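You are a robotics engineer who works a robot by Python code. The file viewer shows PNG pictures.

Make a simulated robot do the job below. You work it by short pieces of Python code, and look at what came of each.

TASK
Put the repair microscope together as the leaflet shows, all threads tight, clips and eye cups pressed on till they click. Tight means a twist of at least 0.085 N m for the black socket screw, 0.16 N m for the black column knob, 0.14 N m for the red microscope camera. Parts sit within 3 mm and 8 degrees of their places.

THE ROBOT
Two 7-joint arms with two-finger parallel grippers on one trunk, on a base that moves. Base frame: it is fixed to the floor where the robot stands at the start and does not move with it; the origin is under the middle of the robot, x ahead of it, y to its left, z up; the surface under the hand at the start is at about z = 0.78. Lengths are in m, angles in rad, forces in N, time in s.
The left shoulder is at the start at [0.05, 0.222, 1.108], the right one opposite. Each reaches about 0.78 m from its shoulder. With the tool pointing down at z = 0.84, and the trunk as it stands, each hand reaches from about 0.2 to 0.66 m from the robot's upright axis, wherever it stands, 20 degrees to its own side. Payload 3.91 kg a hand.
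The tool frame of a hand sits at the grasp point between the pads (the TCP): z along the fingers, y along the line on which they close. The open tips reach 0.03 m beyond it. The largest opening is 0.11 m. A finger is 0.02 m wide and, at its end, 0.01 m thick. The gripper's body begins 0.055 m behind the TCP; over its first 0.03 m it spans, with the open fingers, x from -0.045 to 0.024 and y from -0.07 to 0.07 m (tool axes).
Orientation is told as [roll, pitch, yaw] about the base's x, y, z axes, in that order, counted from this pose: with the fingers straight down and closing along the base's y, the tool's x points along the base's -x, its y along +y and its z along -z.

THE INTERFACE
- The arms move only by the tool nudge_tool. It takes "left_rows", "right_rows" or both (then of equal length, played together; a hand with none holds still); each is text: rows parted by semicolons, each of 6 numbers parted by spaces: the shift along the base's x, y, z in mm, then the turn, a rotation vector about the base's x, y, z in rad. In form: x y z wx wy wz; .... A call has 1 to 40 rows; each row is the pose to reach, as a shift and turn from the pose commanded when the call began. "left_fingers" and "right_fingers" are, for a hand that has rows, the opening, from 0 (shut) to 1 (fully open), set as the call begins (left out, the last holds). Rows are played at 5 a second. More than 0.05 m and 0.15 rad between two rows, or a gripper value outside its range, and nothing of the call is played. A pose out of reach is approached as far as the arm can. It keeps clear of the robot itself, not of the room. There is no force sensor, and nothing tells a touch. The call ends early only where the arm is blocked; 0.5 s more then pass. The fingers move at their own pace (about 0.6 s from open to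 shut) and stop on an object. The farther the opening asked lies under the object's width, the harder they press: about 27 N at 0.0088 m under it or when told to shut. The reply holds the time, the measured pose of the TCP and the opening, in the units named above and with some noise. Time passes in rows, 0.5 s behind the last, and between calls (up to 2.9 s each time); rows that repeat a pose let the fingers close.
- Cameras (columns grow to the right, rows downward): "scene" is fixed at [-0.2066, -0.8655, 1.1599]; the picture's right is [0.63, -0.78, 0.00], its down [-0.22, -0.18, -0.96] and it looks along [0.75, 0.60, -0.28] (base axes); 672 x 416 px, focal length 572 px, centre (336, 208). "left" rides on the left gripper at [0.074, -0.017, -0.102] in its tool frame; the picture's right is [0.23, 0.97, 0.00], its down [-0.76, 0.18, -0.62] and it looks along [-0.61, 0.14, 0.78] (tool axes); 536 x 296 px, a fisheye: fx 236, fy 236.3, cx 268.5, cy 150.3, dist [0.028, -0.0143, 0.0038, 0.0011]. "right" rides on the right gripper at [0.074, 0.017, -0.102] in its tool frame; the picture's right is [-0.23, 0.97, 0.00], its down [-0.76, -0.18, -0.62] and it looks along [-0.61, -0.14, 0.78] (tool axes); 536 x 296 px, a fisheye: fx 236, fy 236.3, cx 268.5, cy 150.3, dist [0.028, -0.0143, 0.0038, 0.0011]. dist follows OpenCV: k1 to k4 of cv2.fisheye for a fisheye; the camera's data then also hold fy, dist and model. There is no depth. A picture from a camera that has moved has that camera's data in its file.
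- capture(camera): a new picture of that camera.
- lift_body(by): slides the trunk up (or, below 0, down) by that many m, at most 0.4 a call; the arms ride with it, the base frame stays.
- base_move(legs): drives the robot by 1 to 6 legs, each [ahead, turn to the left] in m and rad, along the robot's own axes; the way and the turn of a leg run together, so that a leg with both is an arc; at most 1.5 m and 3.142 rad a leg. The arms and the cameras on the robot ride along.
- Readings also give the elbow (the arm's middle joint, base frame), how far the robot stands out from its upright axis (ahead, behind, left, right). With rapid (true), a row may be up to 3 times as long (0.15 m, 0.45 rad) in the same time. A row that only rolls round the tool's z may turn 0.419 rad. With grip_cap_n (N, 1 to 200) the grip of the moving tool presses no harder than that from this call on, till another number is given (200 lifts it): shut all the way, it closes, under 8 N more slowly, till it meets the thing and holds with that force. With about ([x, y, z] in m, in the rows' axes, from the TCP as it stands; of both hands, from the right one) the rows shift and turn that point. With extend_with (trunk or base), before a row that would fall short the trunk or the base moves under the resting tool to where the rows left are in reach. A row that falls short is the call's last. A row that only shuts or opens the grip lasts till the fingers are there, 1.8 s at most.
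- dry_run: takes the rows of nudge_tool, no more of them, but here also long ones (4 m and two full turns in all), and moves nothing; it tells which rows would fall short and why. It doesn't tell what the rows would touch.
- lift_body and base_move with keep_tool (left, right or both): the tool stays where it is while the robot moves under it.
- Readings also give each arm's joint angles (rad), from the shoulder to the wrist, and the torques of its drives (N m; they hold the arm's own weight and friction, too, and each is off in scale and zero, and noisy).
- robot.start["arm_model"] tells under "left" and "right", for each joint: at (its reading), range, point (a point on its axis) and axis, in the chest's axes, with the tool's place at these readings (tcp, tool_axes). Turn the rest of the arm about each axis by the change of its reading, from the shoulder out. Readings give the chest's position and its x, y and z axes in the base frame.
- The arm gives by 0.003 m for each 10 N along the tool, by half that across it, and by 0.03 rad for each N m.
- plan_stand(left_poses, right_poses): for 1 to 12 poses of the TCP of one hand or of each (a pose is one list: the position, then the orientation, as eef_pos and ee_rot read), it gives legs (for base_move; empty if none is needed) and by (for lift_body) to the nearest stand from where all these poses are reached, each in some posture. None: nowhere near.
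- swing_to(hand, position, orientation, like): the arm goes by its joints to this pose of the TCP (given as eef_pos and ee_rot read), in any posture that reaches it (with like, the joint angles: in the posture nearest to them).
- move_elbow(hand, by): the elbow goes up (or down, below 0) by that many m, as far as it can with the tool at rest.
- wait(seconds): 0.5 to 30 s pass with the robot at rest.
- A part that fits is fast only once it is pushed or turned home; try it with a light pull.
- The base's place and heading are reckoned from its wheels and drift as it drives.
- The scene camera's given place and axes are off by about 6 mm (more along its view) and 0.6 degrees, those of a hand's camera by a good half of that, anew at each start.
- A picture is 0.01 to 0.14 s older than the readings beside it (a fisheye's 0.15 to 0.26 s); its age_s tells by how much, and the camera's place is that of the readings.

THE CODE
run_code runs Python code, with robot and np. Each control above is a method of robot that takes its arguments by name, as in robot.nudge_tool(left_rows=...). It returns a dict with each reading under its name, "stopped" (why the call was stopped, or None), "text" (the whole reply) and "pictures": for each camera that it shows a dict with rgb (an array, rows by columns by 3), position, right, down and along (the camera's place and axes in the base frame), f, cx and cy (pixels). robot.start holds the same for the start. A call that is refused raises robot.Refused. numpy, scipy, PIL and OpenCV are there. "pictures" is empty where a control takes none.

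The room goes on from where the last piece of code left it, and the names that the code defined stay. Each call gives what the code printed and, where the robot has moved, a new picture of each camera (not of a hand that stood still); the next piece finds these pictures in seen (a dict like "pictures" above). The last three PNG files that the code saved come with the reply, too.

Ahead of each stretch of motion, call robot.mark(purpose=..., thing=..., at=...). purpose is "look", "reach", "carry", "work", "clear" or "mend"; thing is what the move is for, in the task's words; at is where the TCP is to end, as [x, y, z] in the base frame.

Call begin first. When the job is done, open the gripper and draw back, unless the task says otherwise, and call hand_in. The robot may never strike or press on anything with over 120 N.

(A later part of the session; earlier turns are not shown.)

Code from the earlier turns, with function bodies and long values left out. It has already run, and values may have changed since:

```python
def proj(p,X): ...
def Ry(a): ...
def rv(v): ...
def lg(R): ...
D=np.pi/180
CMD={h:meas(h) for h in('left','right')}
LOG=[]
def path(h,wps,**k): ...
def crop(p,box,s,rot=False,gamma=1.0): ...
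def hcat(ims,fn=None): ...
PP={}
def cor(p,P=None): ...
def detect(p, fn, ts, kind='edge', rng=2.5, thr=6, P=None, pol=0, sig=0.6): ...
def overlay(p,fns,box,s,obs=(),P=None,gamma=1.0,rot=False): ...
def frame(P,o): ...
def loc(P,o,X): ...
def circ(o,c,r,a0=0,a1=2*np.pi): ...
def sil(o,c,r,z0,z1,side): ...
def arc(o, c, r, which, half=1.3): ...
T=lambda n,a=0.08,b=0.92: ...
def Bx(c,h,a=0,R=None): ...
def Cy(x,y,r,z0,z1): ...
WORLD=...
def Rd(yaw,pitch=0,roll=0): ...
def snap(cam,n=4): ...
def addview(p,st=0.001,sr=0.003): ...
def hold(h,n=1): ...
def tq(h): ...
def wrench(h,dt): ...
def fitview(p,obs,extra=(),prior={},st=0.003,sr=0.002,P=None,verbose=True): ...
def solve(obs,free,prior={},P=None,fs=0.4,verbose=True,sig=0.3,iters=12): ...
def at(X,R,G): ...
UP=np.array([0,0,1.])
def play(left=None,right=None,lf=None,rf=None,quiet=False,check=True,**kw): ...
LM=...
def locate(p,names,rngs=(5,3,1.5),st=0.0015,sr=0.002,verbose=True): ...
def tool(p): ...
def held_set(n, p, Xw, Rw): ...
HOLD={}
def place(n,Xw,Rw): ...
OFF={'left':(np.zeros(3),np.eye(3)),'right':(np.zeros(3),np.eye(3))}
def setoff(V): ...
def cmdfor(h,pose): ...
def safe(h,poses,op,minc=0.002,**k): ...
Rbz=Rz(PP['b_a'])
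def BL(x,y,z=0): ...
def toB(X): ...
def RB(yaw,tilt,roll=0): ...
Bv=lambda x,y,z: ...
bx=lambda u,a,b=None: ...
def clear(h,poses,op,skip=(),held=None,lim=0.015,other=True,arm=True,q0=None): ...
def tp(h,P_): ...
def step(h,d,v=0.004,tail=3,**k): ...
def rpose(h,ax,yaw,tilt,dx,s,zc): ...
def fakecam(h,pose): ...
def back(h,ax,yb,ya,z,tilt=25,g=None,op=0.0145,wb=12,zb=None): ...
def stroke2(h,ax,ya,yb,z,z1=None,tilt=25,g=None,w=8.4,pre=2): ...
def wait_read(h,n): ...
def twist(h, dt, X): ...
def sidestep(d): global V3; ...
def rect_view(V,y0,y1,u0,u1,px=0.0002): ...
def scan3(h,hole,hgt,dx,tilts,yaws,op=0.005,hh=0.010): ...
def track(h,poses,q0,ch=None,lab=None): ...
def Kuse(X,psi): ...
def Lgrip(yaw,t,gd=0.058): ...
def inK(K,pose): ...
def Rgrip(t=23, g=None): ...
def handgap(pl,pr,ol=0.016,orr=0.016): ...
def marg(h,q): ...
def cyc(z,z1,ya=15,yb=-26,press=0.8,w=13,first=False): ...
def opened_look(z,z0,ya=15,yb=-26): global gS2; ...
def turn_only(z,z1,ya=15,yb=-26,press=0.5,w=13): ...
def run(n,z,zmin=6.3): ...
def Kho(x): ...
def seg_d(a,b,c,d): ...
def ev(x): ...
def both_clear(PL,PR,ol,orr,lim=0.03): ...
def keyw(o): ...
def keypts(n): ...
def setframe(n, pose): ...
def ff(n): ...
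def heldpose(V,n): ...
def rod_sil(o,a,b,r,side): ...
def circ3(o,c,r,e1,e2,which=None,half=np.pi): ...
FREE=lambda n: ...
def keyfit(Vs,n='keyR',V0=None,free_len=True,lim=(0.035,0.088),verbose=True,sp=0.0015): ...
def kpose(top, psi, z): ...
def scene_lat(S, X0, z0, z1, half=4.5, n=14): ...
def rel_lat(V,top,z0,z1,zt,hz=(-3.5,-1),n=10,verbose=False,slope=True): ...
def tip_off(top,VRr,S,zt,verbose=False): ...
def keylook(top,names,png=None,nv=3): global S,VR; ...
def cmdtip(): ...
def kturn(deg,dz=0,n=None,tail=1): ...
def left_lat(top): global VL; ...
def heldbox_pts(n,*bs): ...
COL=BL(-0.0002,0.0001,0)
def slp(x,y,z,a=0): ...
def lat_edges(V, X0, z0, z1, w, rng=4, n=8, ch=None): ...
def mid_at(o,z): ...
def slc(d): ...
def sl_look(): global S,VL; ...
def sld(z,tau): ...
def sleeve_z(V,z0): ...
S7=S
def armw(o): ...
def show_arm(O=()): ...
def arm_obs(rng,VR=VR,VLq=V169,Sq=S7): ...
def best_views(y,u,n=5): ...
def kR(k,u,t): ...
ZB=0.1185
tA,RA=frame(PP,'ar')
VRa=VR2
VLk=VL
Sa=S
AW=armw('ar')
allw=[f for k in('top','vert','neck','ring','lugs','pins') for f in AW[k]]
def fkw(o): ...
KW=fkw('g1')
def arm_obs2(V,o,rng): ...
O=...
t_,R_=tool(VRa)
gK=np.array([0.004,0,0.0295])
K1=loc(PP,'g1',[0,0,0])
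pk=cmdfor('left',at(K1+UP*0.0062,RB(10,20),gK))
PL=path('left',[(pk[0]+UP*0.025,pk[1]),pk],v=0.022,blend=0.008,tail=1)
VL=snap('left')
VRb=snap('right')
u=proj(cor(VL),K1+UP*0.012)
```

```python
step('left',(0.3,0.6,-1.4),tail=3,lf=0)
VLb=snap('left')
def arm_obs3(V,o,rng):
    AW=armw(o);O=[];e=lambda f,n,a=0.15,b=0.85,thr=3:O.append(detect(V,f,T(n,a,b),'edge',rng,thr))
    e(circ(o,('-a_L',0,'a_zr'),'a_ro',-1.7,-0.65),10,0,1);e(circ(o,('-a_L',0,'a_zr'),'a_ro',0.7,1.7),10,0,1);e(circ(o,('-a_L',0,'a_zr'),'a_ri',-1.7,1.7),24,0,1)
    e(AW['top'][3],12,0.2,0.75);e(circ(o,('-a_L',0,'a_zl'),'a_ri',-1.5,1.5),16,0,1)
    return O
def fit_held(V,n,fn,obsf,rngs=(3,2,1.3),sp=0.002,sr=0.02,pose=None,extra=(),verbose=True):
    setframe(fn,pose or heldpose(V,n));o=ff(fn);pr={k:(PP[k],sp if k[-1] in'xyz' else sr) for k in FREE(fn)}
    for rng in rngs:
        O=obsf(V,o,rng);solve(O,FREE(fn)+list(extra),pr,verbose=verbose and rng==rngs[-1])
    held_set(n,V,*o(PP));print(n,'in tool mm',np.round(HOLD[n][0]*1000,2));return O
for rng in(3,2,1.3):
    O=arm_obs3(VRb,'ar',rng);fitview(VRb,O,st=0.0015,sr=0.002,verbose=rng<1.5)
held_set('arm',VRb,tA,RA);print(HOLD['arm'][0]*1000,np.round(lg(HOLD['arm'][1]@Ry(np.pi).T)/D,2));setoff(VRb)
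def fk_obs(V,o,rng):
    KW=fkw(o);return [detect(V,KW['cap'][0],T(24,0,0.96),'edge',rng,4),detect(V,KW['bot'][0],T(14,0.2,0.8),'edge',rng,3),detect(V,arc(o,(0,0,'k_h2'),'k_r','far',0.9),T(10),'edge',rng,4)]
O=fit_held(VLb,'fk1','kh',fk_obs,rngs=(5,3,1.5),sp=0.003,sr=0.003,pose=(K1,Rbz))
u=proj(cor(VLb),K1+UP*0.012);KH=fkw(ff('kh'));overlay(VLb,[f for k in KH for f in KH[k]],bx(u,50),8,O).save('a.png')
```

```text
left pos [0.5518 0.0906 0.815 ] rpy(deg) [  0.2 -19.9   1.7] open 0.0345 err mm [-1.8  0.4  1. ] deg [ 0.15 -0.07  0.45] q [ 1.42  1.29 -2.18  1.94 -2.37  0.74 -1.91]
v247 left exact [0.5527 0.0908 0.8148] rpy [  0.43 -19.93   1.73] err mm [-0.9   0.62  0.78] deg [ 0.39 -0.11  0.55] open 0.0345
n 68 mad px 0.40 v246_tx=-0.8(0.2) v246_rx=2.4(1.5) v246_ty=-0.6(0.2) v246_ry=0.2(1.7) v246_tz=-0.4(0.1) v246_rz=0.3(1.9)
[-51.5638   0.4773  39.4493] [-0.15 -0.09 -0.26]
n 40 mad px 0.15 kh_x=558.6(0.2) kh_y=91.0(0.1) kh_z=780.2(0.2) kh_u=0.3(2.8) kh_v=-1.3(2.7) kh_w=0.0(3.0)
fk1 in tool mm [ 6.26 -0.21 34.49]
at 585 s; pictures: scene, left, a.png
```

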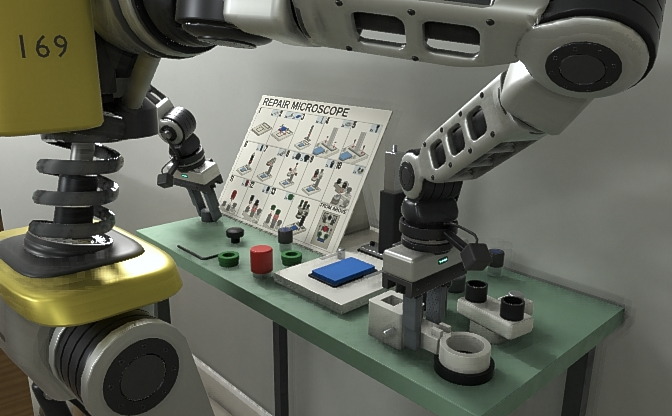

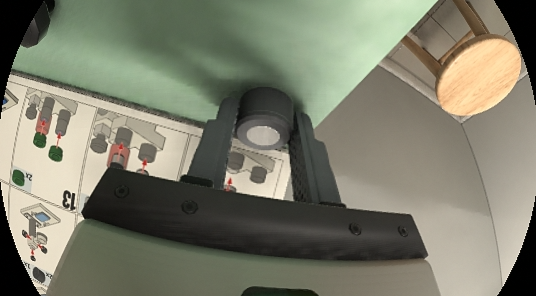

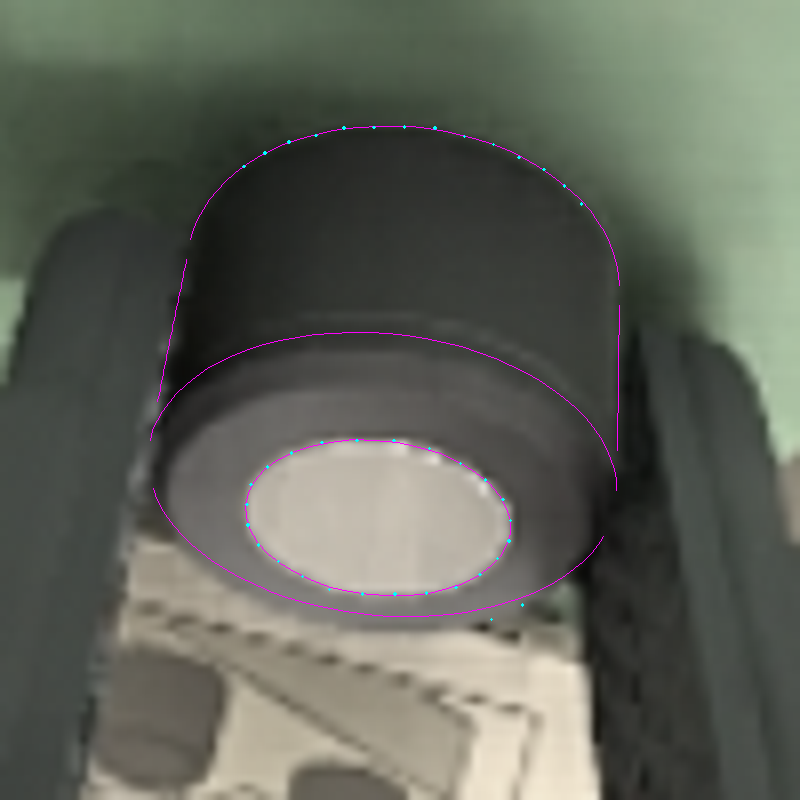

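```python
WORLD.pop('arm',None);WORLD.pop('fk1',None);LM.pop('fk1',None)
armpts_=lambda:heldbox_pts('arm',(-0.0362,0.0243,-0.024,0.024,0,0.05),(-0.085,-0.036,-0.016,0.016,0.012,0.04),(-0.151,-0.079,-0.036,0.036,0,0.034),(-0.027,-0.02,-0.042,0.042,0.02,0.028))
CX=np.array([PP['co_x'],PP['co_y'],BL(0,0,0)[2]]);print(COL,CX)
above=cmdfor('right',place('arm',CX+UP*0.206,Rbz))
p0,R_=CMD['right'];Rm=rv(lg(above[1]@R_.T)*0.15)@R_
PR=path('right',[(p0+UP*0.06,R_),(p0+UP*0.15+Bv(15,25,0),Rm),(above[0]+Bv(-40,-50,15),rv(lg(above[1]@R_.T)*0.75)@R_),(above[0]+UP*0.008,above[1]),above],v=0.035,w=0.11,blend=0.03,tail=2)
clear('right',tp('right',PR),0.032,held=armpts_(),other=False,lim=0.02)
def kframe(k,ph):
    k=np.array(k,float);u=np.array([np.cos(ph*D),0,-np.sin(ph*D)]);return Rbz@np.c_[u,np.cross(k,u),k]
# knob frame with x along the fingers' lean
g_,Rg_=HOLD['fk1'];kz=Rg_[:,2];kx=np.array([0,0,1.])-kz*kz[2];kx/=np.linalg.norm(kx);HOLD['fk1']=(g_,np.c_[kx,np.cross(kz,kx),kz])
wait1=cmdfor('left',place('fk1',BL(-0.0235,0.080,ZB+0.0245),kframe((0,1,0),35)))
p0,R_=CMD['left']
PL=path('left',[(p0+Bv(-5,-3,50),R_),(p0+Bv(-5,-110,125),rv(lg(wait1[1]@R_.T)*0.4)@R_),(wait1[0]+Bv(-15,60,5),wait1[1]),wait1],v=0.035,w=0.11,blend=0.03,tail=2)
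kpts=lambda n:heldbox_pts(n,(-0.016,0.016,-0.016,0.016,0,0.024))
clear('left',tp('left',PL),0.035,held=kpts('fk1'),other=False,lim=0.025);both_clear(PL,PR,0.035,0.032)
print(toB(wait1[0]),toB(wait1[0]+wait1[1]@[0.074,-0.017,-0.102]))
```

```text
[ 0.5874 -0.3626  0.7975] [ 0.5873 -0.3624  0.7975]
right 21 rows; near: held-column 7.0@18, held-table 17.1@0 | ik err 0.0000 margin 0.11 q_end [ 1.75  0.5  -1.69  1.82  1.72 -1.5   1.34]
left 22 rows; near: held-table 16.2@0, finger-table 19.8@0 | ik err 0.0000 margin 0.40 q_end [ 0.41  0.64 -0.75  1.73 -1.2   0.67 -2.26]
two arms: hands 79@19, Lhand-Rarm 219@19, Rhand-Larm 214@21, arms 295@21
[-0.0274  0.1124  0.1464] [-0.1036  0.1834  0.2193]
at 585 s; pictures: none, as the robot has not moved
```

```python
robot.mark(purpose='carry',thing='white focus arm (right hand); grey focus knob (left hand)',at=list(map(float,above[0])))
play(left=PL,right=PR)
VL=snap('left');VR2=snap('right');S=snap('scene')
crop(VL,(0,0,536,296),2.4).save('a.png');crop(VR2,(0,0,536,296),2.4).save('b.png');crop(S,(280,40,480,240),5).save('c.png')
```

```text
left pos [ 0.5762 -0.2454  0.9454] rpy(deg) [-76.3  32.   15.1] open 0.0345 err mm [-0.8  2.1  1.5] deg [ 0.3   0.37 -0.01] q [ 0.83  0.82 -1.33  1.74 -0.53  0.39 -2.67]
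right pos [ 0.538  -0.3556  1.0446] rpy(deg) [-0.3  0.4 -8.4] open 0.0 err mm [-0.2 -0.8  1.5] deg [0.03 0.25 0.22] q [ 1.83  0.49 -1.78  1.81  1.78 -1.45  1.32]
v248 left exact [ 0.5768 -0.2482  0.9464] rpy [-76.14  31.91  15.12] err mm [-0.19 -0.72  2.48] deg [ 0.42  0.34 -0.02] open 0.0345
v249 right exact [ 0.5363 -0.3537  1.0445] rpy [-0.41  0.35 -8.34] err mm [-1.92  1.08  1.4 ] deg [-0.1   0.22  0.31] open 0.0
at 590 s; pictures: scene, right, left, a.png, b.png, c.png
```

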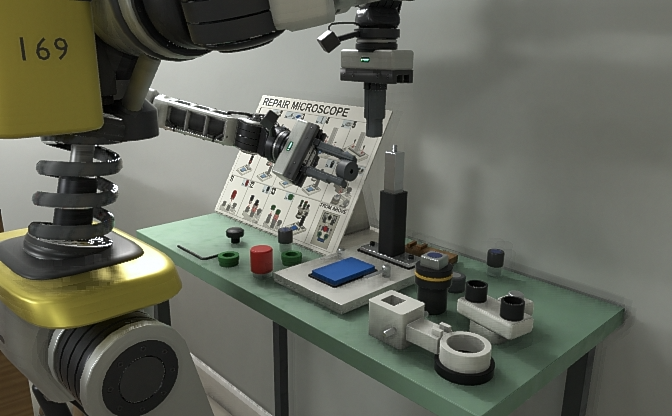

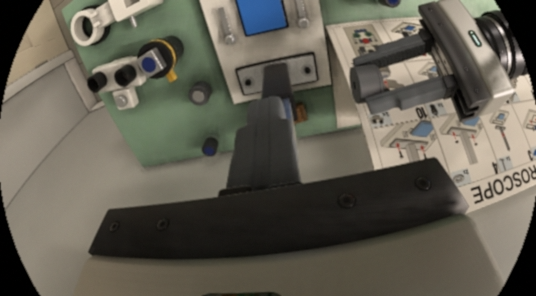

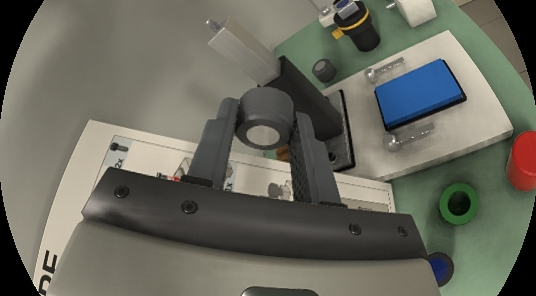

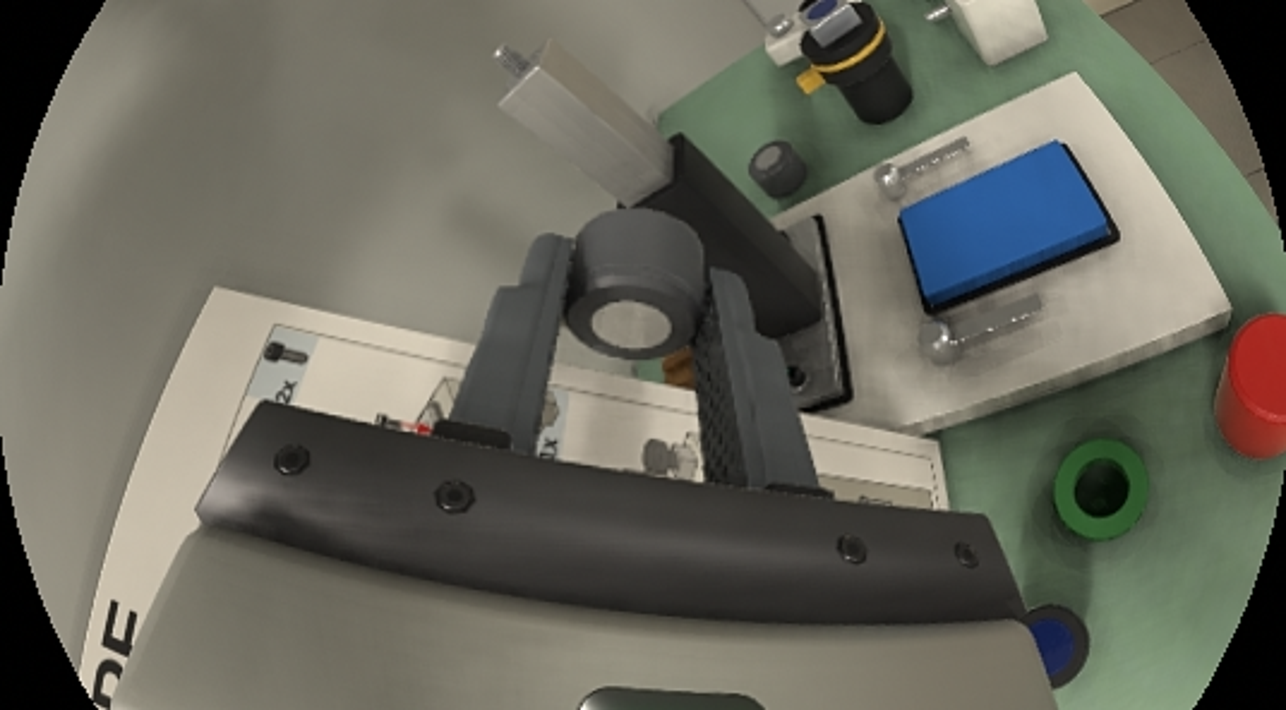

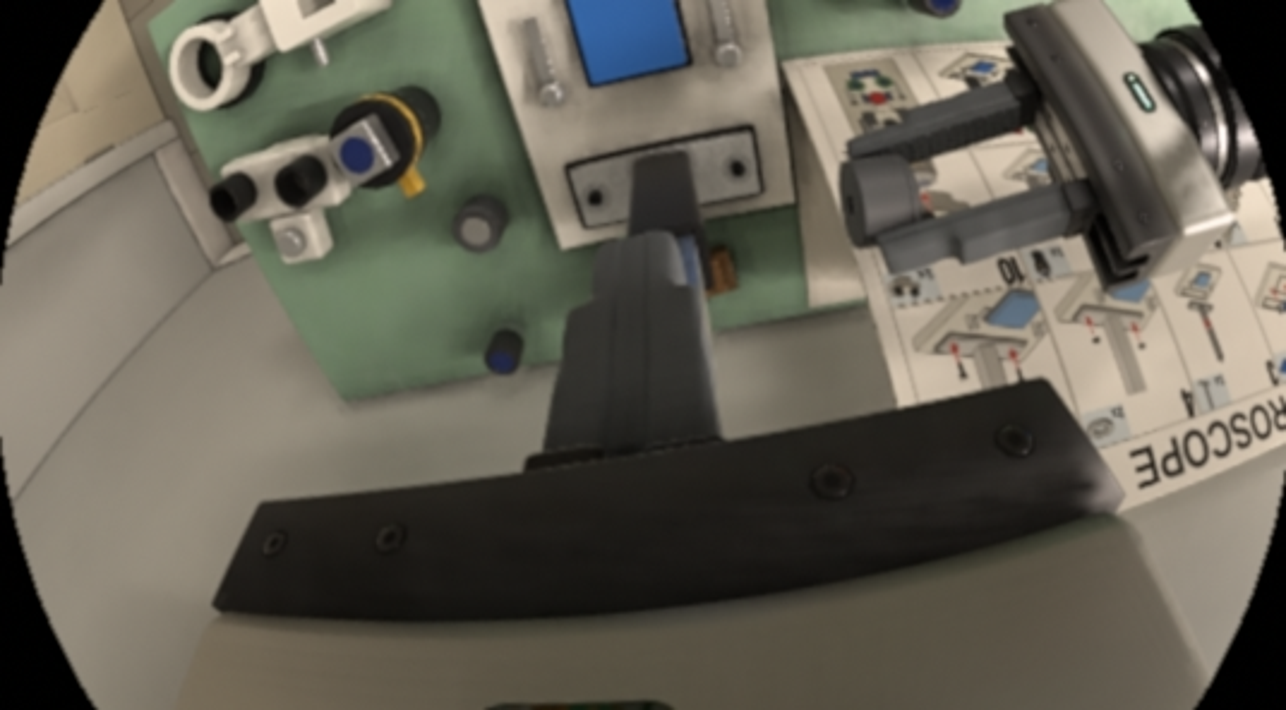

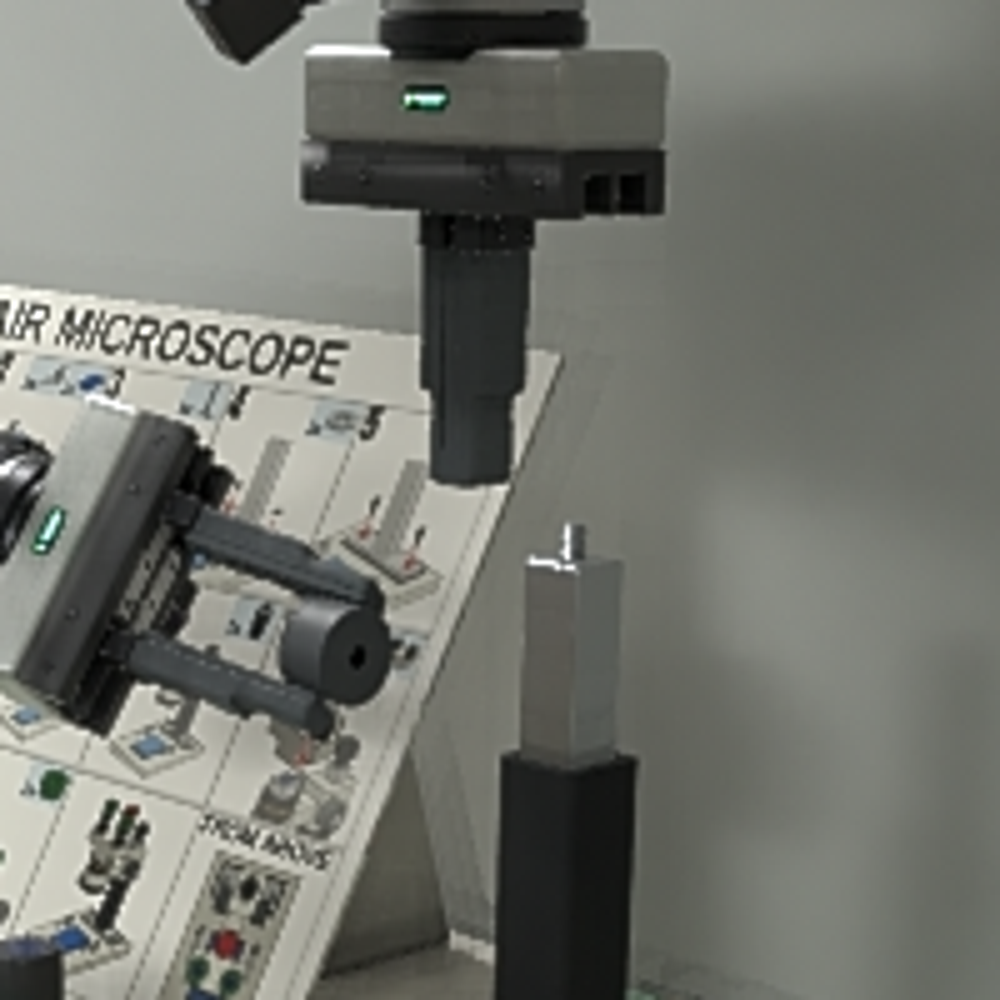

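```python
for L_ in LOG[-4:]:
    print(L_['text']);print('-----')
S8=S;locate(S8,['mat','cup1','cup2','eye1','eye2','red','zoom'],st=0.0005,sr=0.001)
allw2=[f for k in AW for f in AW[k]]
hcat([overlay(S8,allw2,(360,280,500,390),6),],'a.png')
d=np.abs(S8['rgb'].astype(int)-S7['rgb'].astype(int)).sum(2);crop(np.clip(d*3,0,255).astype(np.uint8),(360,240,540,390),5).save('b.png')
```

```text
time_s: 583.1
left_eef_pos: [0.5511, 0.0946, 0.8648]
left_ee_rot: [-0.001, -0.353, 0.033]
left_opening: 0.0525
left_joint angles: [1.56, 1.401, -2.157, 2.053, -2.236, 0.852, -2.053]
left_joint torques: [9.18, -0.37, 4.7, 1.59, -0.23, -0.22, 0.16]
left_elbow: [0.3095, 0.2631, 1.1946]
right_eef_pos: [0.3796, -0.5472, 0.8209]
right_ee_rot: [-0.002, 0.005, 1.423]
right_opening: 0.0505
right_joint angles: [1.4, 1.222, -2.182, 2.187, 1.005, -1.011, -0.38]
right_joint torques: [7.38, 1.75, 3.73, 2.73, 0.08, 0.06, -0.07]
right_elbow: [0.247, -0.7439, 1.173]
left joints allow a turn about the tool's z of: [1.047, -5.061]
right joints allow a turn about the tool's z of: [3.491, -2.618]
trunk travel left (down, up): [-0.444, 0.039]
robot x, y, heading: [0.1348, -0.234, -0.107]
stands out: [0.401, 0.293, 0.578, 0.565]
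chest position: [0.1356, -0.2324, 1.2041]
chest axes: [[0.9939, -0.1107, 0.0], [0.1107, 0.9939, 0.0], [0.0, 0.0, 1.0]]
-----
time_s: 584.3
left_eef_pos: [0.5532, 0.0915, 0.8164]
left_ee_rot: [0.003, -0.347, 0.03]
left_opening: 0.0525
left_joint angles: [1.424, 1.288, -2.176, 1.944, -2.365, 0.745, -1.909]
left_joint torques: [9.52, 1.06, 4.37, 1.21, -0.18, -0.33, 0.09]
left_elbow: [0.3381, 0.2519, 1.1788]
right_eef_pos: [0.3795, -0.5473, 0.8209]
right_ee_rot: [-0.002, 0.007, 1.425]
right_opening: 0.0317
right_joint angles: [1.4, 1.222, -2.182, 2.187, 1.005, -1.011, -0.38]
right_joint torques: [7.48, 1.52, 3.96, 2.95, -0.01, 0.01, -0.02]
right_elbow: [0.247, -0.7439, 1.173]
left joints allow a turn about the tool's z of: [1.222, -5.061]
right joints allow a turn about the tool's z of: [3.491, -2.618]
trunk travel left (down, up): [-0.444, 0.039]
robot x, y, heading: [0.1348, -0.2341, -0.107]
stands out: [0.402, 0.293, 0.571, 0.565]
chest position: [0.1356, -0.2325, 1.2041]
chest axes: [[0.9939, -0.1107, 0.0], [0.1107, 0.9939, 0.0], [0.0, 0.0, 1.0]]
-----
time_s: 585.2
left_eef_pos: [0.5518, 0.0906, 0.815]
left_ee_rot: [0.003, -0.347, 0.03]
left_opening: 0.0345
left_joint angles: [1.421, 1.286, -2.176, 1.941, -2.368, 0.744, -1.908]
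left_joint torques: [9.49, 1.43, 4.58, 1.27, -0.18, -0.29, 0.15]
left_elbow: [0.3357, 0.252, 1.1795]
right_eef_pos: [0.3795, -0.5473, 0.8209]
right_ee_rot: [-0.002, 0.007, 1.425]
right_opening: 0.0317
right_joint angles: [1.4, 1.222, -2.182, 2.187, 1.005, -1.011, -0.38]
right_joint torques: [6.89, 1.64, 3.89, 2.85, 0.03, 0.23, -0.04]
right_elbow: [0.247, -0.7439, 1.173]
left joints allow a turn about the tool's z of: [1.222, -5.061]
trunk travel left (down, up): [-0.444, 0.039]
robot x, y, heading: [0.1348, -0.2341, -0.107]
stands out: [0.402, 0.293, 0.57, 0.565]
chest position: [0.1356, -0.2325, 1.2041]
chest axes: [[0.9939, -0.1107, 0.0], [0.1107, 0.9939, 0.0], [0.0, 0.0, 1.0]]
-----
time_s: 589.7
left_eef_pos: [0.5762, -0.2454, 0.9454]
left_ee_rot: [-1.331, 0.558, 0.263]
left_opening: 0.0345
left_joint angles: [0.826, 0.822, -1.332, 1.744, -0.534, 0.393, -2.674]
left_joint torques: [14.12, 2.65, 5.16, 4.06, 0.26, 0.01, 0.15]
left_elbow: [0.3921, 0.1684, 1.06]
right_eef_pos: [0.538, -0.3556, 1.0446]
right_ee_rot: [-0.005, 0.007, -0.147]
right_opening: 0.0
right_joint angles: [1.831, 0.487, -1.777, 1.808, 1.78, -1.447, 1.318]
right_joint torques: [13.53, 0.84, 5.61, -0.3, 0.1, 0.07, -0.12]
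right_elbow: [0.4076, -0.6083, 1.2651]
left joints allow a turn about the tool's z of: [0.698, -6.283]
right joints allow a turn about the tool's z of: [1.745, -4.363]
trunk travel left (down, up): [-0.444, 0.039]
robot x, y, heading: [0.1348, -0.234, -0.107]
stands out: [0.476, 0.293, 0.495, 0.405]
chest position: [0.1356, -0.2321, 1.2014]
chest axes: [[0.9939, -0.1107, 0.0], [0.1107, 0.9939, 0.0], [0.0, 0.0, 1.0]]
-----
n 126 mad px 0.29 v250_tx=-0.1(0.4) v250_rx=1.1(0.4) v250_ty=-0.1(0.4) v250_ry=0.6(0.5) v250_tz=-0.1(0.4) v250_rz=-0.5(0.4)
at 590 s; pictures: a.png, b.png
```

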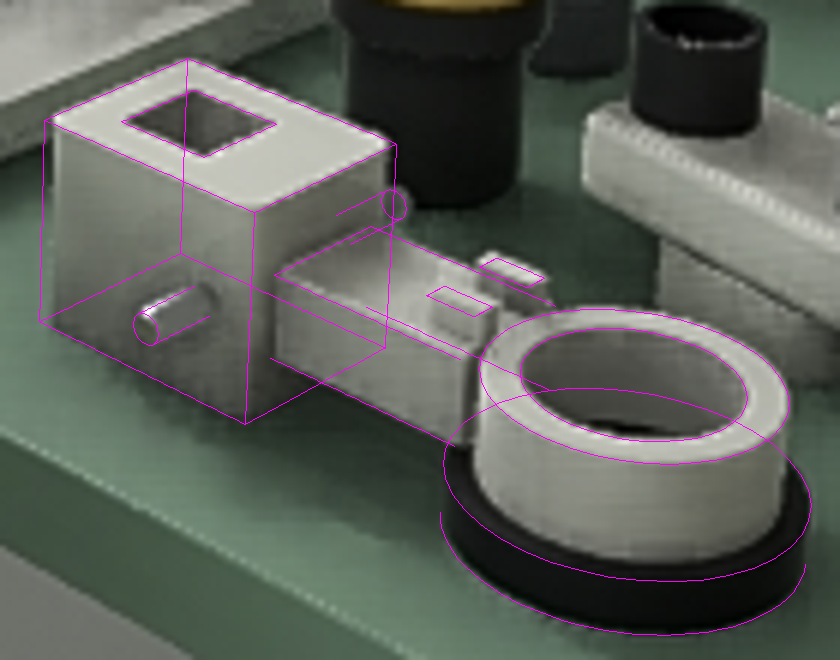

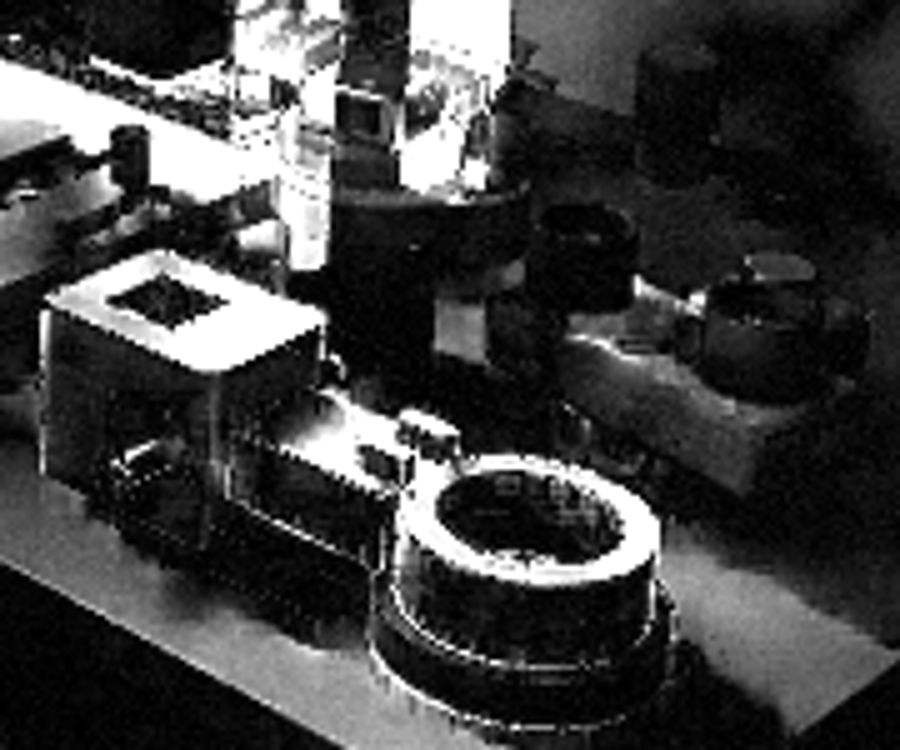

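```python
import linecache,re
fn=armw.__code__.co_filename;print(fn,fit_held.__code__.co_filename)
pat=re.sub(r'\d+(?=\D*$)','%d',fn);n1=int(re.findall(r'\d+',fit_held.__code__.co_filename)[-1])
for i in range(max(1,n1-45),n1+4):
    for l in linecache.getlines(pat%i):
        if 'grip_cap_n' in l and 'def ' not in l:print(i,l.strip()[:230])
```

```text
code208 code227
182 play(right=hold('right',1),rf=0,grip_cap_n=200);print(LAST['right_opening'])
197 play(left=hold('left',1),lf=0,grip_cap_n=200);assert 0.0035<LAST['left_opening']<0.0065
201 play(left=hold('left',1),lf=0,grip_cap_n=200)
at 590 s; pictures: none, as the robot has not moved
```

```python
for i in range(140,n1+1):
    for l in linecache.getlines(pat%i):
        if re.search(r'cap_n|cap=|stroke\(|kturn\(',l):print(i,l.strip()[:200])
print([(L_['time_s'],L_['right_opening']) for L_ in LOG[-60:]])
```

```text
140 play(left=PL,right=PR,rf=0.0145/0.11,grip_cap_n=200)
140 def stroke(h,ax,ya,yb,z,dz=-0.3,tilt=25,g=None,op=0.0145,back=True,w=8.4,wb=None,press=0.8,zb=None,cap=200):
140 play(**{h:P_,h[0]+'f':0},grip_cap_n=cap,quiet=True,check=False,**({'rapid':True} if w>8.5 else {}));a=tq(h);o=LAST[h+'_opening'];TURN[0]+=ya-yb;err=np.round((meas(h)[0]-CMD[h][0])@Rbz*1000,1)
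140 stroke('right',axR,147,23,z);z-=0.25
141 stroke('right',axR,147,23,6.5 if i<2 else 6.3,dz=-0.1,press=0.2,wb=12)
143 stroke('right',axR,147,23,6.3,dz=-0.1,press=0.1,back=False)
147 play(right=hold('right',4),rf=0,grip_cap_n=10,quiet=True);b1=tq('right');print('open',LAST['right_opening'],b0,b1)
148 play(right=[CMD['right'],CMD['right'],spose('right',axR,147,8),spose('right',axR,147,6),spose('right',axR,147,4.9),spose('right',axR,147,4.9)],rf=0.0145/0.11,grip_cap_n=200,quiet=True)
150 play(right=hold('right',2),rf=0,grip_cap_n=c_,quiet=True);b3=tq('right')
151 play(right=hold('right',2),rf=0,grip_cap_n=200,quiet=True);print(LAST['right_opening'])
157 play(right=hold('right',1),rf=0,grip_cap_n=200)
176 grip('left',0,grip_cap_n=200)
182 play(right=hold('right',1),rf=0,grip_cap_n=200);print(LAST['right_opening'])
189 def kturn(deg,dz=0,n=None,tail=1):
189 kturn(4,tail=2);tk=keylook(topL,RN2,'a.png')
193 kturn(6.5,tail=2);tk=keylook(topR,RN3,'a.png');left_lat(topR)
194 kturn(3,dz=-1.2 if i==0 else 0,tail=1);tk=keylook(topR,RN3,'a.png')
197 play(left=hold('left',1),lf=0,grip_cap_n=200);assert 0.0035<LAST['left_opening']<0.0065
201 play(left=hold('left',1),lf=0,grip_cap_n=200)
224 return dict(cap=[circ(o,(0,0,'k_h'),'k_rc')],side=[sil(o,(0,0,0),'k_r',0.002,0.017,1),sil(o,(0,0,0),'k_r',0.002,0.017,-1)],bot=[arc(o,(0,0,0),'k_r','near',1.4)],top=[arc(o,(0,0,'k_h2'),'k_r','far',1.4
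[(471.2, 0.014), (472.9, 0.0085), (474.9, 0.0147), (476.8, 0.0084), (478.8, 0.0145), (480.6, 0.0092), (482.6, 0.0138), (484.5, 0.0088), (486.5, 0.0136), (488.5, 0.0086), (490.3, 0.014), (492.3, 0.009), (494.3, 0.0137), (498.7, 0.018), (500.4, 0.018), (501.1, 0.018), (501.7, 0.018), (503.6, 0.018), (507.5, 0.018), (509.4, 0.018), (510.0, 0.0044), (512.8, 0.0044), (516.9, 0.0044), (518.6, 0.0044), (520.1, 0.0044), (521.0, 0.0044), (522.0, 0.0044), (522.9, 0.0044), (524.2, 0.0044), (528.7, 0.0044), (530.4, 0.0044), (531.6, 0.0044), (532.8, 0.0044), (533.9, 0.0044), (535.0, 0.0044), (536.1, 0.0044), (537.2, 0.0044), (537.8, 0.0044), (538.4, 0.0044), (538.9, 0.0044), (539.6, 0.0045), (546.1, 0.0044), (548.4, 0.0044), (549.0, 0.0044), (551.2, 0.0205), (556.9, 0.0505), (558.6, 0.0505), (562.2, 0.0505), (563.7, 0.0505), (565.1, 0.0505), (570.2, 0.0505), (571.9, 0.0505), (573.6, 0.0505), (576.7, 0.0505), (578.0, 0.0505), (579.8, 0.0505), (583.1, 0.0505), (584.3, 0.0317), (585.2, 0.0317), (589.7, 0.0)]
at 590 s; pictures: none, as the robot has not moved
```

```python
VLw,VRw=VL,VR2
locate(VRw,['base','mat','eye2','fk2','zoom']);locate(VLw,['base','mat','cup2','red','fk2'])
def arm_obsS(V,o,rng):
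    AW=armw(o);O=[];e=lambda f,n,a=0.15,b=0.85,thr=3:O.append(detect(V,f,T(n,a,b),'edge',rng,thr))
    for f in AW['hole']:e(f,6,thr=5)
    for f in AW['top']:e(f,8,thr=5)
    e(circ(o,('-a_L',0,'a_zr'),'a_ri'),30,0,1);e(arc(o,('-a_L',0,'a_zr'),'a_ro','far',1.1),14,0.05,0.6);e(arc(o,('-a_L',0,'a_zr'),'a_ro','near',1.2),14,0,1)
    e(arc(o,('-a_L',0,0),'a_rl','near',1.3),16,0,1);e(arc(o,('-a_L',0,'a_zl'),'a_ro','near',1.2),12,0,1)
    return O
for nm,V in(('before',S7),('after',S8)):
    Q=dict(PP)
    for rng in(2.5,1.5):solve(arm_obsS(V,'ar',rng),['ar_x','ar_y','ar_a'],verbose=rng<2)
    if nm=='before':b4=np.array([PP[k]-Q[k] for k in('ar_x','ar_y','ar_a')]);PP.update(Q)
for k,v in zip(('ar_x','ar_y','ar_a'),b4):PP[k]-=v
tA,RA=frame(PP,'ar');print(tA,PP['ar_a'])
WORLD['arm']=[Bx(tA+RA@[-0.006,0,0.025],(0.0303,0.024,0.025),PP['ar_a']),Bx(tA+RA@[-0.061,0,0.0228],(0.026,0.016,0.01),PP['ar_a']),Cy(*(tA+RA@[-0.115,0,0])[:2],0.0302,0.78,0.8135),Cy(*(tA+RA@[-0.115,0,0])[:2],0.0361,0.78,0.7917)]
setoff(VRb);gN=cmdfor('right',(tA+RA@[-0.0495,0,0.0345],Rd(PP['ar_a'],0,0)))
p0,R_=CMD['right']
PR=path('right',[(p0+Bv(-45,-55,-5),rv(lg(gN[1]@R_.T)*0.25)@R_),(gN[0]+UP*0.13+Bv(12,20,0),rv(lg(gN[1]@R_.T)*0.9)@R_),(gN[0]+UP*0.06,gN[1]),gN],v=0.035,w=0.12,blend=0.025,tail=2)
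safe('right',tp('right',PR),0.05,lim=0.02)
```

```text
n 127 mad px 0.28 v249_tx=0.7(0.5) v249_rx=-0.5(1.5) v249_ty=-0.6(0.6) v249_ry=-1.0(1.4) v249_tz=-1.5(0.3) v249_rz=1.6(0.8)
n 136 mad px 0.16 v248_tx=-0.4(0.3) v248_rx=1.9(1.0) v248_ty=-1.2(0.2) v248_ry=2.3(1.2) v248_tz=-3.0(0.3) v248_rz=0.4(0.6)
n 142 mad px 0.20 ar_x=384.5(0.2) ar_y=-497.8(0.1) ar_a=1428.7(1.6)
n 142 mad px 0.14 ar_x=385.0(0.2) ar_y=-497.5(0.1) ar_a=1431.2(1.6)
[ 0.3851 -0.4975  0.78  ] 1.4310488614447743
right 20 rows; near: finger-arm 3.4@15, finger-table 5.0@17 | ik err 0.0000 margin 0.13 q_end [ 0.83  1.27 -1.54  2.18  0.97 -1.16 -0.51]
at 590 s; pictures: none, as the robot has not moved
```

```python
robot.mark(purpose='mend',thing='white focus arm',at=list(map(float,gN[0])))
play(right=PR,rf=0.048/0.11)
VRa=snap('right')
for k,v in addview(VRa,0.0015,0.002).items():PP.setdefault(k,0.)
for rng in(4,2,1.3):
    O=arm_obs2(VRa,'ar',rng);fitview(VRa,O,st=0.0015,sr=0.002,verbose=rng<1.5)
overlay(VRa,allw,(150,0,390,210),4,O).save('b.png')
t_,R_=tool(VRa);print((t_-tA)@RA*1000,lg(R_@Rd(PP['ar_a'],0,0).T)/D)
S=snap('scene');crop(S,(350,240,510,390),5).save('a.png')
```

```text
right pos [ 0.3793 -0.545   0.8142] rpy(deg) [ 0.1  0.2 82.2] open 0.0484 err mm [-0.8  1.3 -0.3] deg [-0.04  0.01  0.16] q [ 1.38  1.22 -2.16  2.18  1.   -1.01 -0.39]
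v251 right exact [ 0.3798 -0.5466  0.8125] rpy [ 0.06  0.07 82.2 ] err mm [-0.28 -0.28 -2.05] deg [ 0.06 -0.    0.14] open 0.0484
n 91 mad px 0.45 v251_tx=-2.0(0.2) v251_rx=2.1(1.4) v251_ty=0.2(0.2) v251_ry=-0.6(1.6) v251_tz=1.1(0.1) v251_rz=0.8(0.8)
[-49.2627   0.4461  33.7757] [0.056  0.0381 0.2525]
at 594 s; pictures: scene, right, b.png, a.png
```

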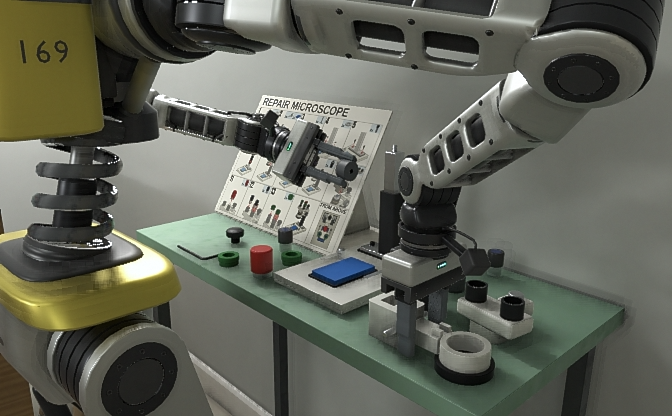

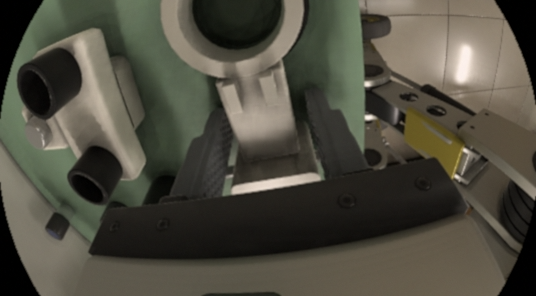

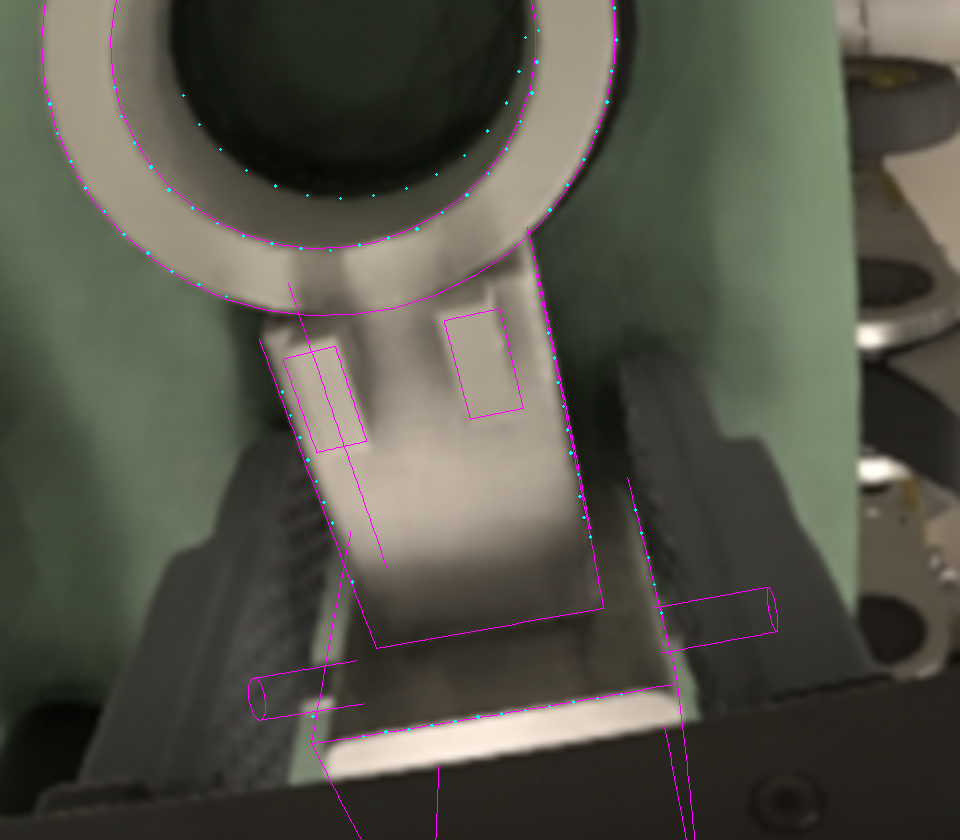

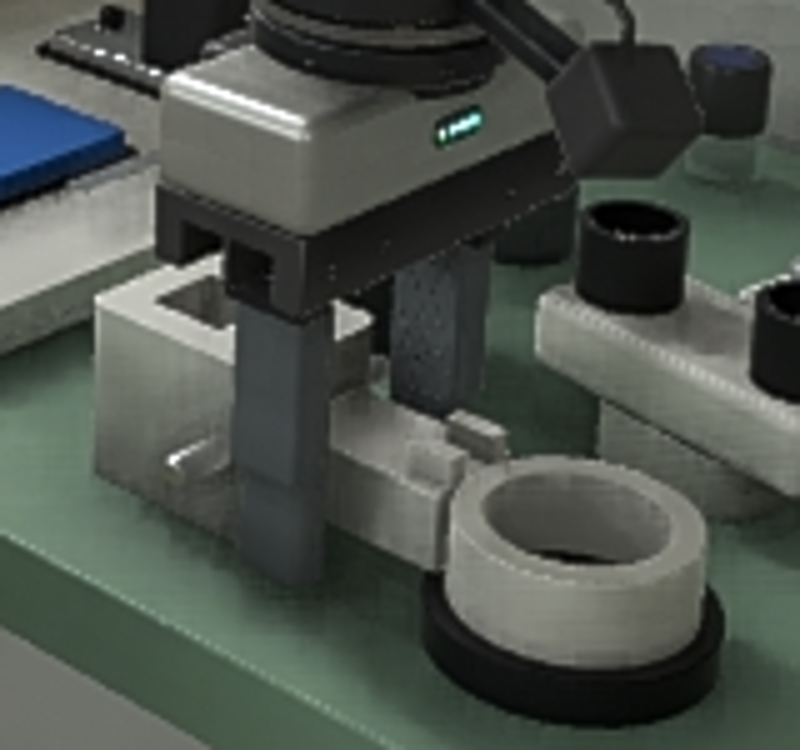

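```python
p0,R_=CMD['right'];p1=p0+RA@[0.0015,-0.0004,0.0]
play(right=[(p1,R_)],quiet=True);play(right=hold('right',1),rf=0,grip_cap_n=200)
VRb=snap('right');b0=tq('right');Sb=snap('scene')
step('right',(0,0,7),v=0.002,tail=2);b1=tq('right');print(wrench('right',b1-b0),b1-b0)
VRc=snap('right');Sc=snap('scene')
hcat([crop(Sb,(360,270,500,390),5),crop(Sc,(360,270,500,390),5)],'a.png');hcat([crop(VRb,(150,0,390,210),3),crop(VRc,(150,0,390,210),3)],'b.png')
```

```text
right pos [ 0.3814 -0.5447  0.8138] rpy(deg) [-0.1  0.2 82.2] open 0.0319 err mm [ 0.7  0.2 -0.7] deg [-0.06 -0.11  0.16] q [ 1.38  1.22 -2.16  2.18  1.01 -1.02 -0.39]
v253 right exact [ 0.3814 -0.5448  0.8136] rpy [-0.03 -0.05 82.2 ] err mm [ 0.72  0.09 -0.96] deg [ 0.16 -0.11  0.13] open 0.0319
right pos [ 0.3817 -0.544   0.8227] rpy(deg) [-0.1  0.2 82.2] open 0.0319 err mm [1.  0.9 1.2] deg [-0.06 -0.11  0.16] q [ 1.4   1.23 -2.15  2.2   1.03 -1.04 -0.4 ]
[-0.5 -0.5 -1.4] [ 0.56 -0.31  0.47  0.19 -0.02  0.12  0.02]
v255 right exact [ 0.3816 -0.5447  0.8217] rpy [ 0.13  0.07 82.19] err mm [0.91 0.21 0.14] deg [0.07 0.07 0.12] open 0.0319
at 597 s; pictures: scene, right, a.png, b.png
```

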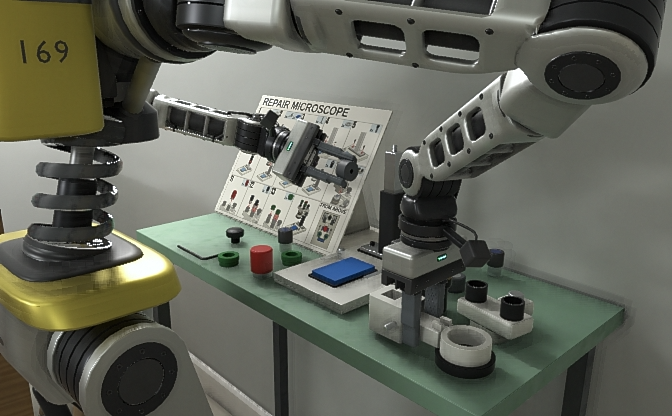

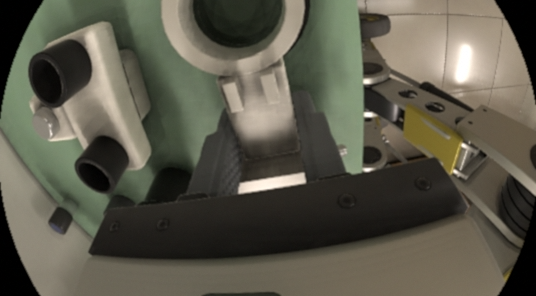

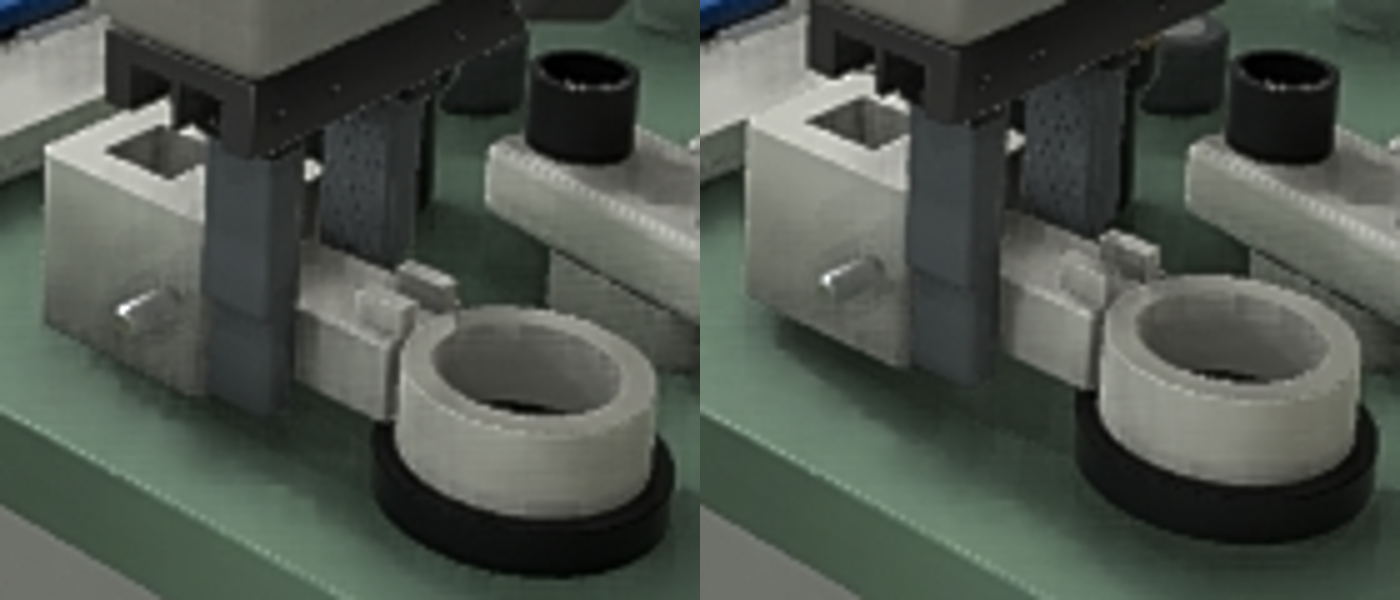

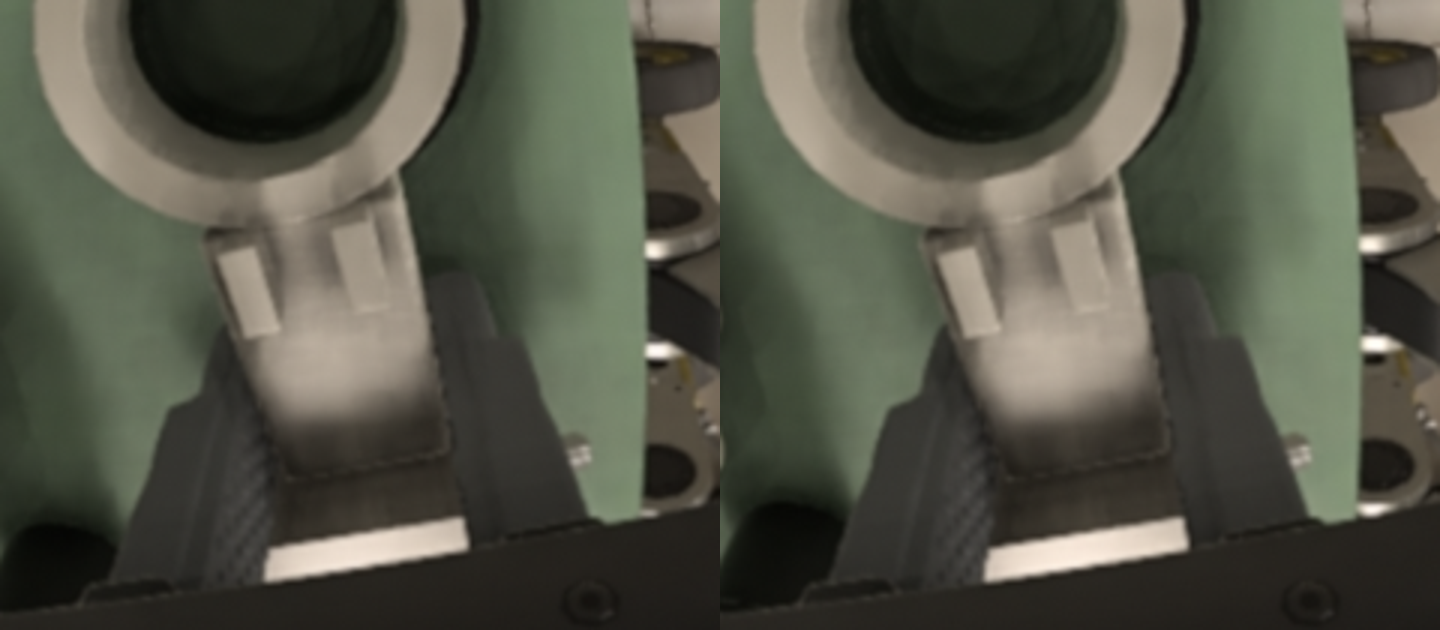

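```python
for k,v in addview(VRb,0.0015,0.002).items():PP.setdefault(k,0.)
for rng in(3,2,1.3):
    O=arm_obs3(VRb,'ar',rng);fitview(VRb,O,st=0.0015,sr=0.002,verbose=rng<1.5)
held_set('arm',VRb,tA,RA);print(HOLD['arm'][0]*1000,np.round(lg(HOLD['arm'][1]@Ry(np.pi).T)/D,2))
O=fit_held(VRc,'arm','ah',arm_obs3,sp=0.001,sr=0.003);print(np.round(lg(HOLD['arm'][1]@Ry(np.pi).T)/D,2))
setoff(VRw);print(OFF['right'][0]*1000,lg(OFF['right'][1])/D)
WORLD.pop('arm',None)
above=cmdfor('right',place('arm',CX+UP*0.207,Rbz))
p0,R_=CMD['right'];Rm=rv(lg(above[1]@R_.T)*0.15)@R_
PR=path('right',[(p0+UP*0.06,R_),(p0+UP*0.145+Bv(15,25,0),Rm),(above[0]+Bv(-40,-50,15),rv(lg(above[1]@R_.T)*0.75)@R_),(above[0]+UP*0.008,above[1]),above],v=0.028,w=0.10,blend=0.03,tail=2)
safe('right',tp('right',PR),0.032,held=armpts_(),lim=0.02)
robot.mark(purpose='carry',thing='white focus arm',at=list(map(float,above[0])))
play(right=PR)
VL=snap('left');VR2=snap('right');S=snap('scene')
crop(VL,(120,0,400,160),4).save('a.png');crop(VR2,(0,0,536,296),2.4).save('b.png');crop(S,(280,60,440,220),6).save('c.png')
```

```text
n 35 mad px 0.38 v253_tx=-0.9(0.2) v253_rx=-0.4(1.7) v253_ty=-0.3(0.2) v253_ry=0.1(1.9) v253_tz=-0.2(0.2) v253_rz=0.4(1.9)
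[-47.8397   1.8894  33.3316] [-0.03  0.03  0.23]
n 66 mad px 0.41 ah_x=387.9(0.3) ah_y=-496.9(0.1) ah_z=787.5(0.2) ah_u=-0.6(2.2) ah_v=3.6(1.8) ah_w=1.1(2.7)
arm in tool mm [-48.31   0.12  34.16]
[0.   0.23 0.16]
[-1.0597  0.5049 -0.0668] [-0.1316  0.1647  0.4036]
right 23 rows; near: held-column 8.0@20 | ik err 0.0000 margin 0.12 q_end [ 1.75  0.5  -1.69  1.81  1.71 -1.5   1.33]
right pos [ 0.5413 -0.357   1.0393] rpy(deg) [ 0.5 -0.5 -8.5] open 0.0319 err mm [ 0.9 -0.9  0.8] deg [ 0.33 -0.19  0.16] q [ 1.78  0.51 -1.74  1.82  1.73 -1.46  1.32]
v257 left exact [ 0.5769 -0.2481  0.9465] rpy [-76.15  31.92  15.1 ] err mm [-0.11 -0.64  2.58] deg [ 0.41  0.34 -0.04] open 0.0345
v258 right exact [ 0.5393 -0.3545  1.039 ] rpy [ 0.47 -0.69 -8.46] err mm [-1.11  1.59  0.42] deg [ 0.26 -0.36  0.24] open 0.0319
at 602 s; pictures: scene, right, a.png, b.png, c.png
```

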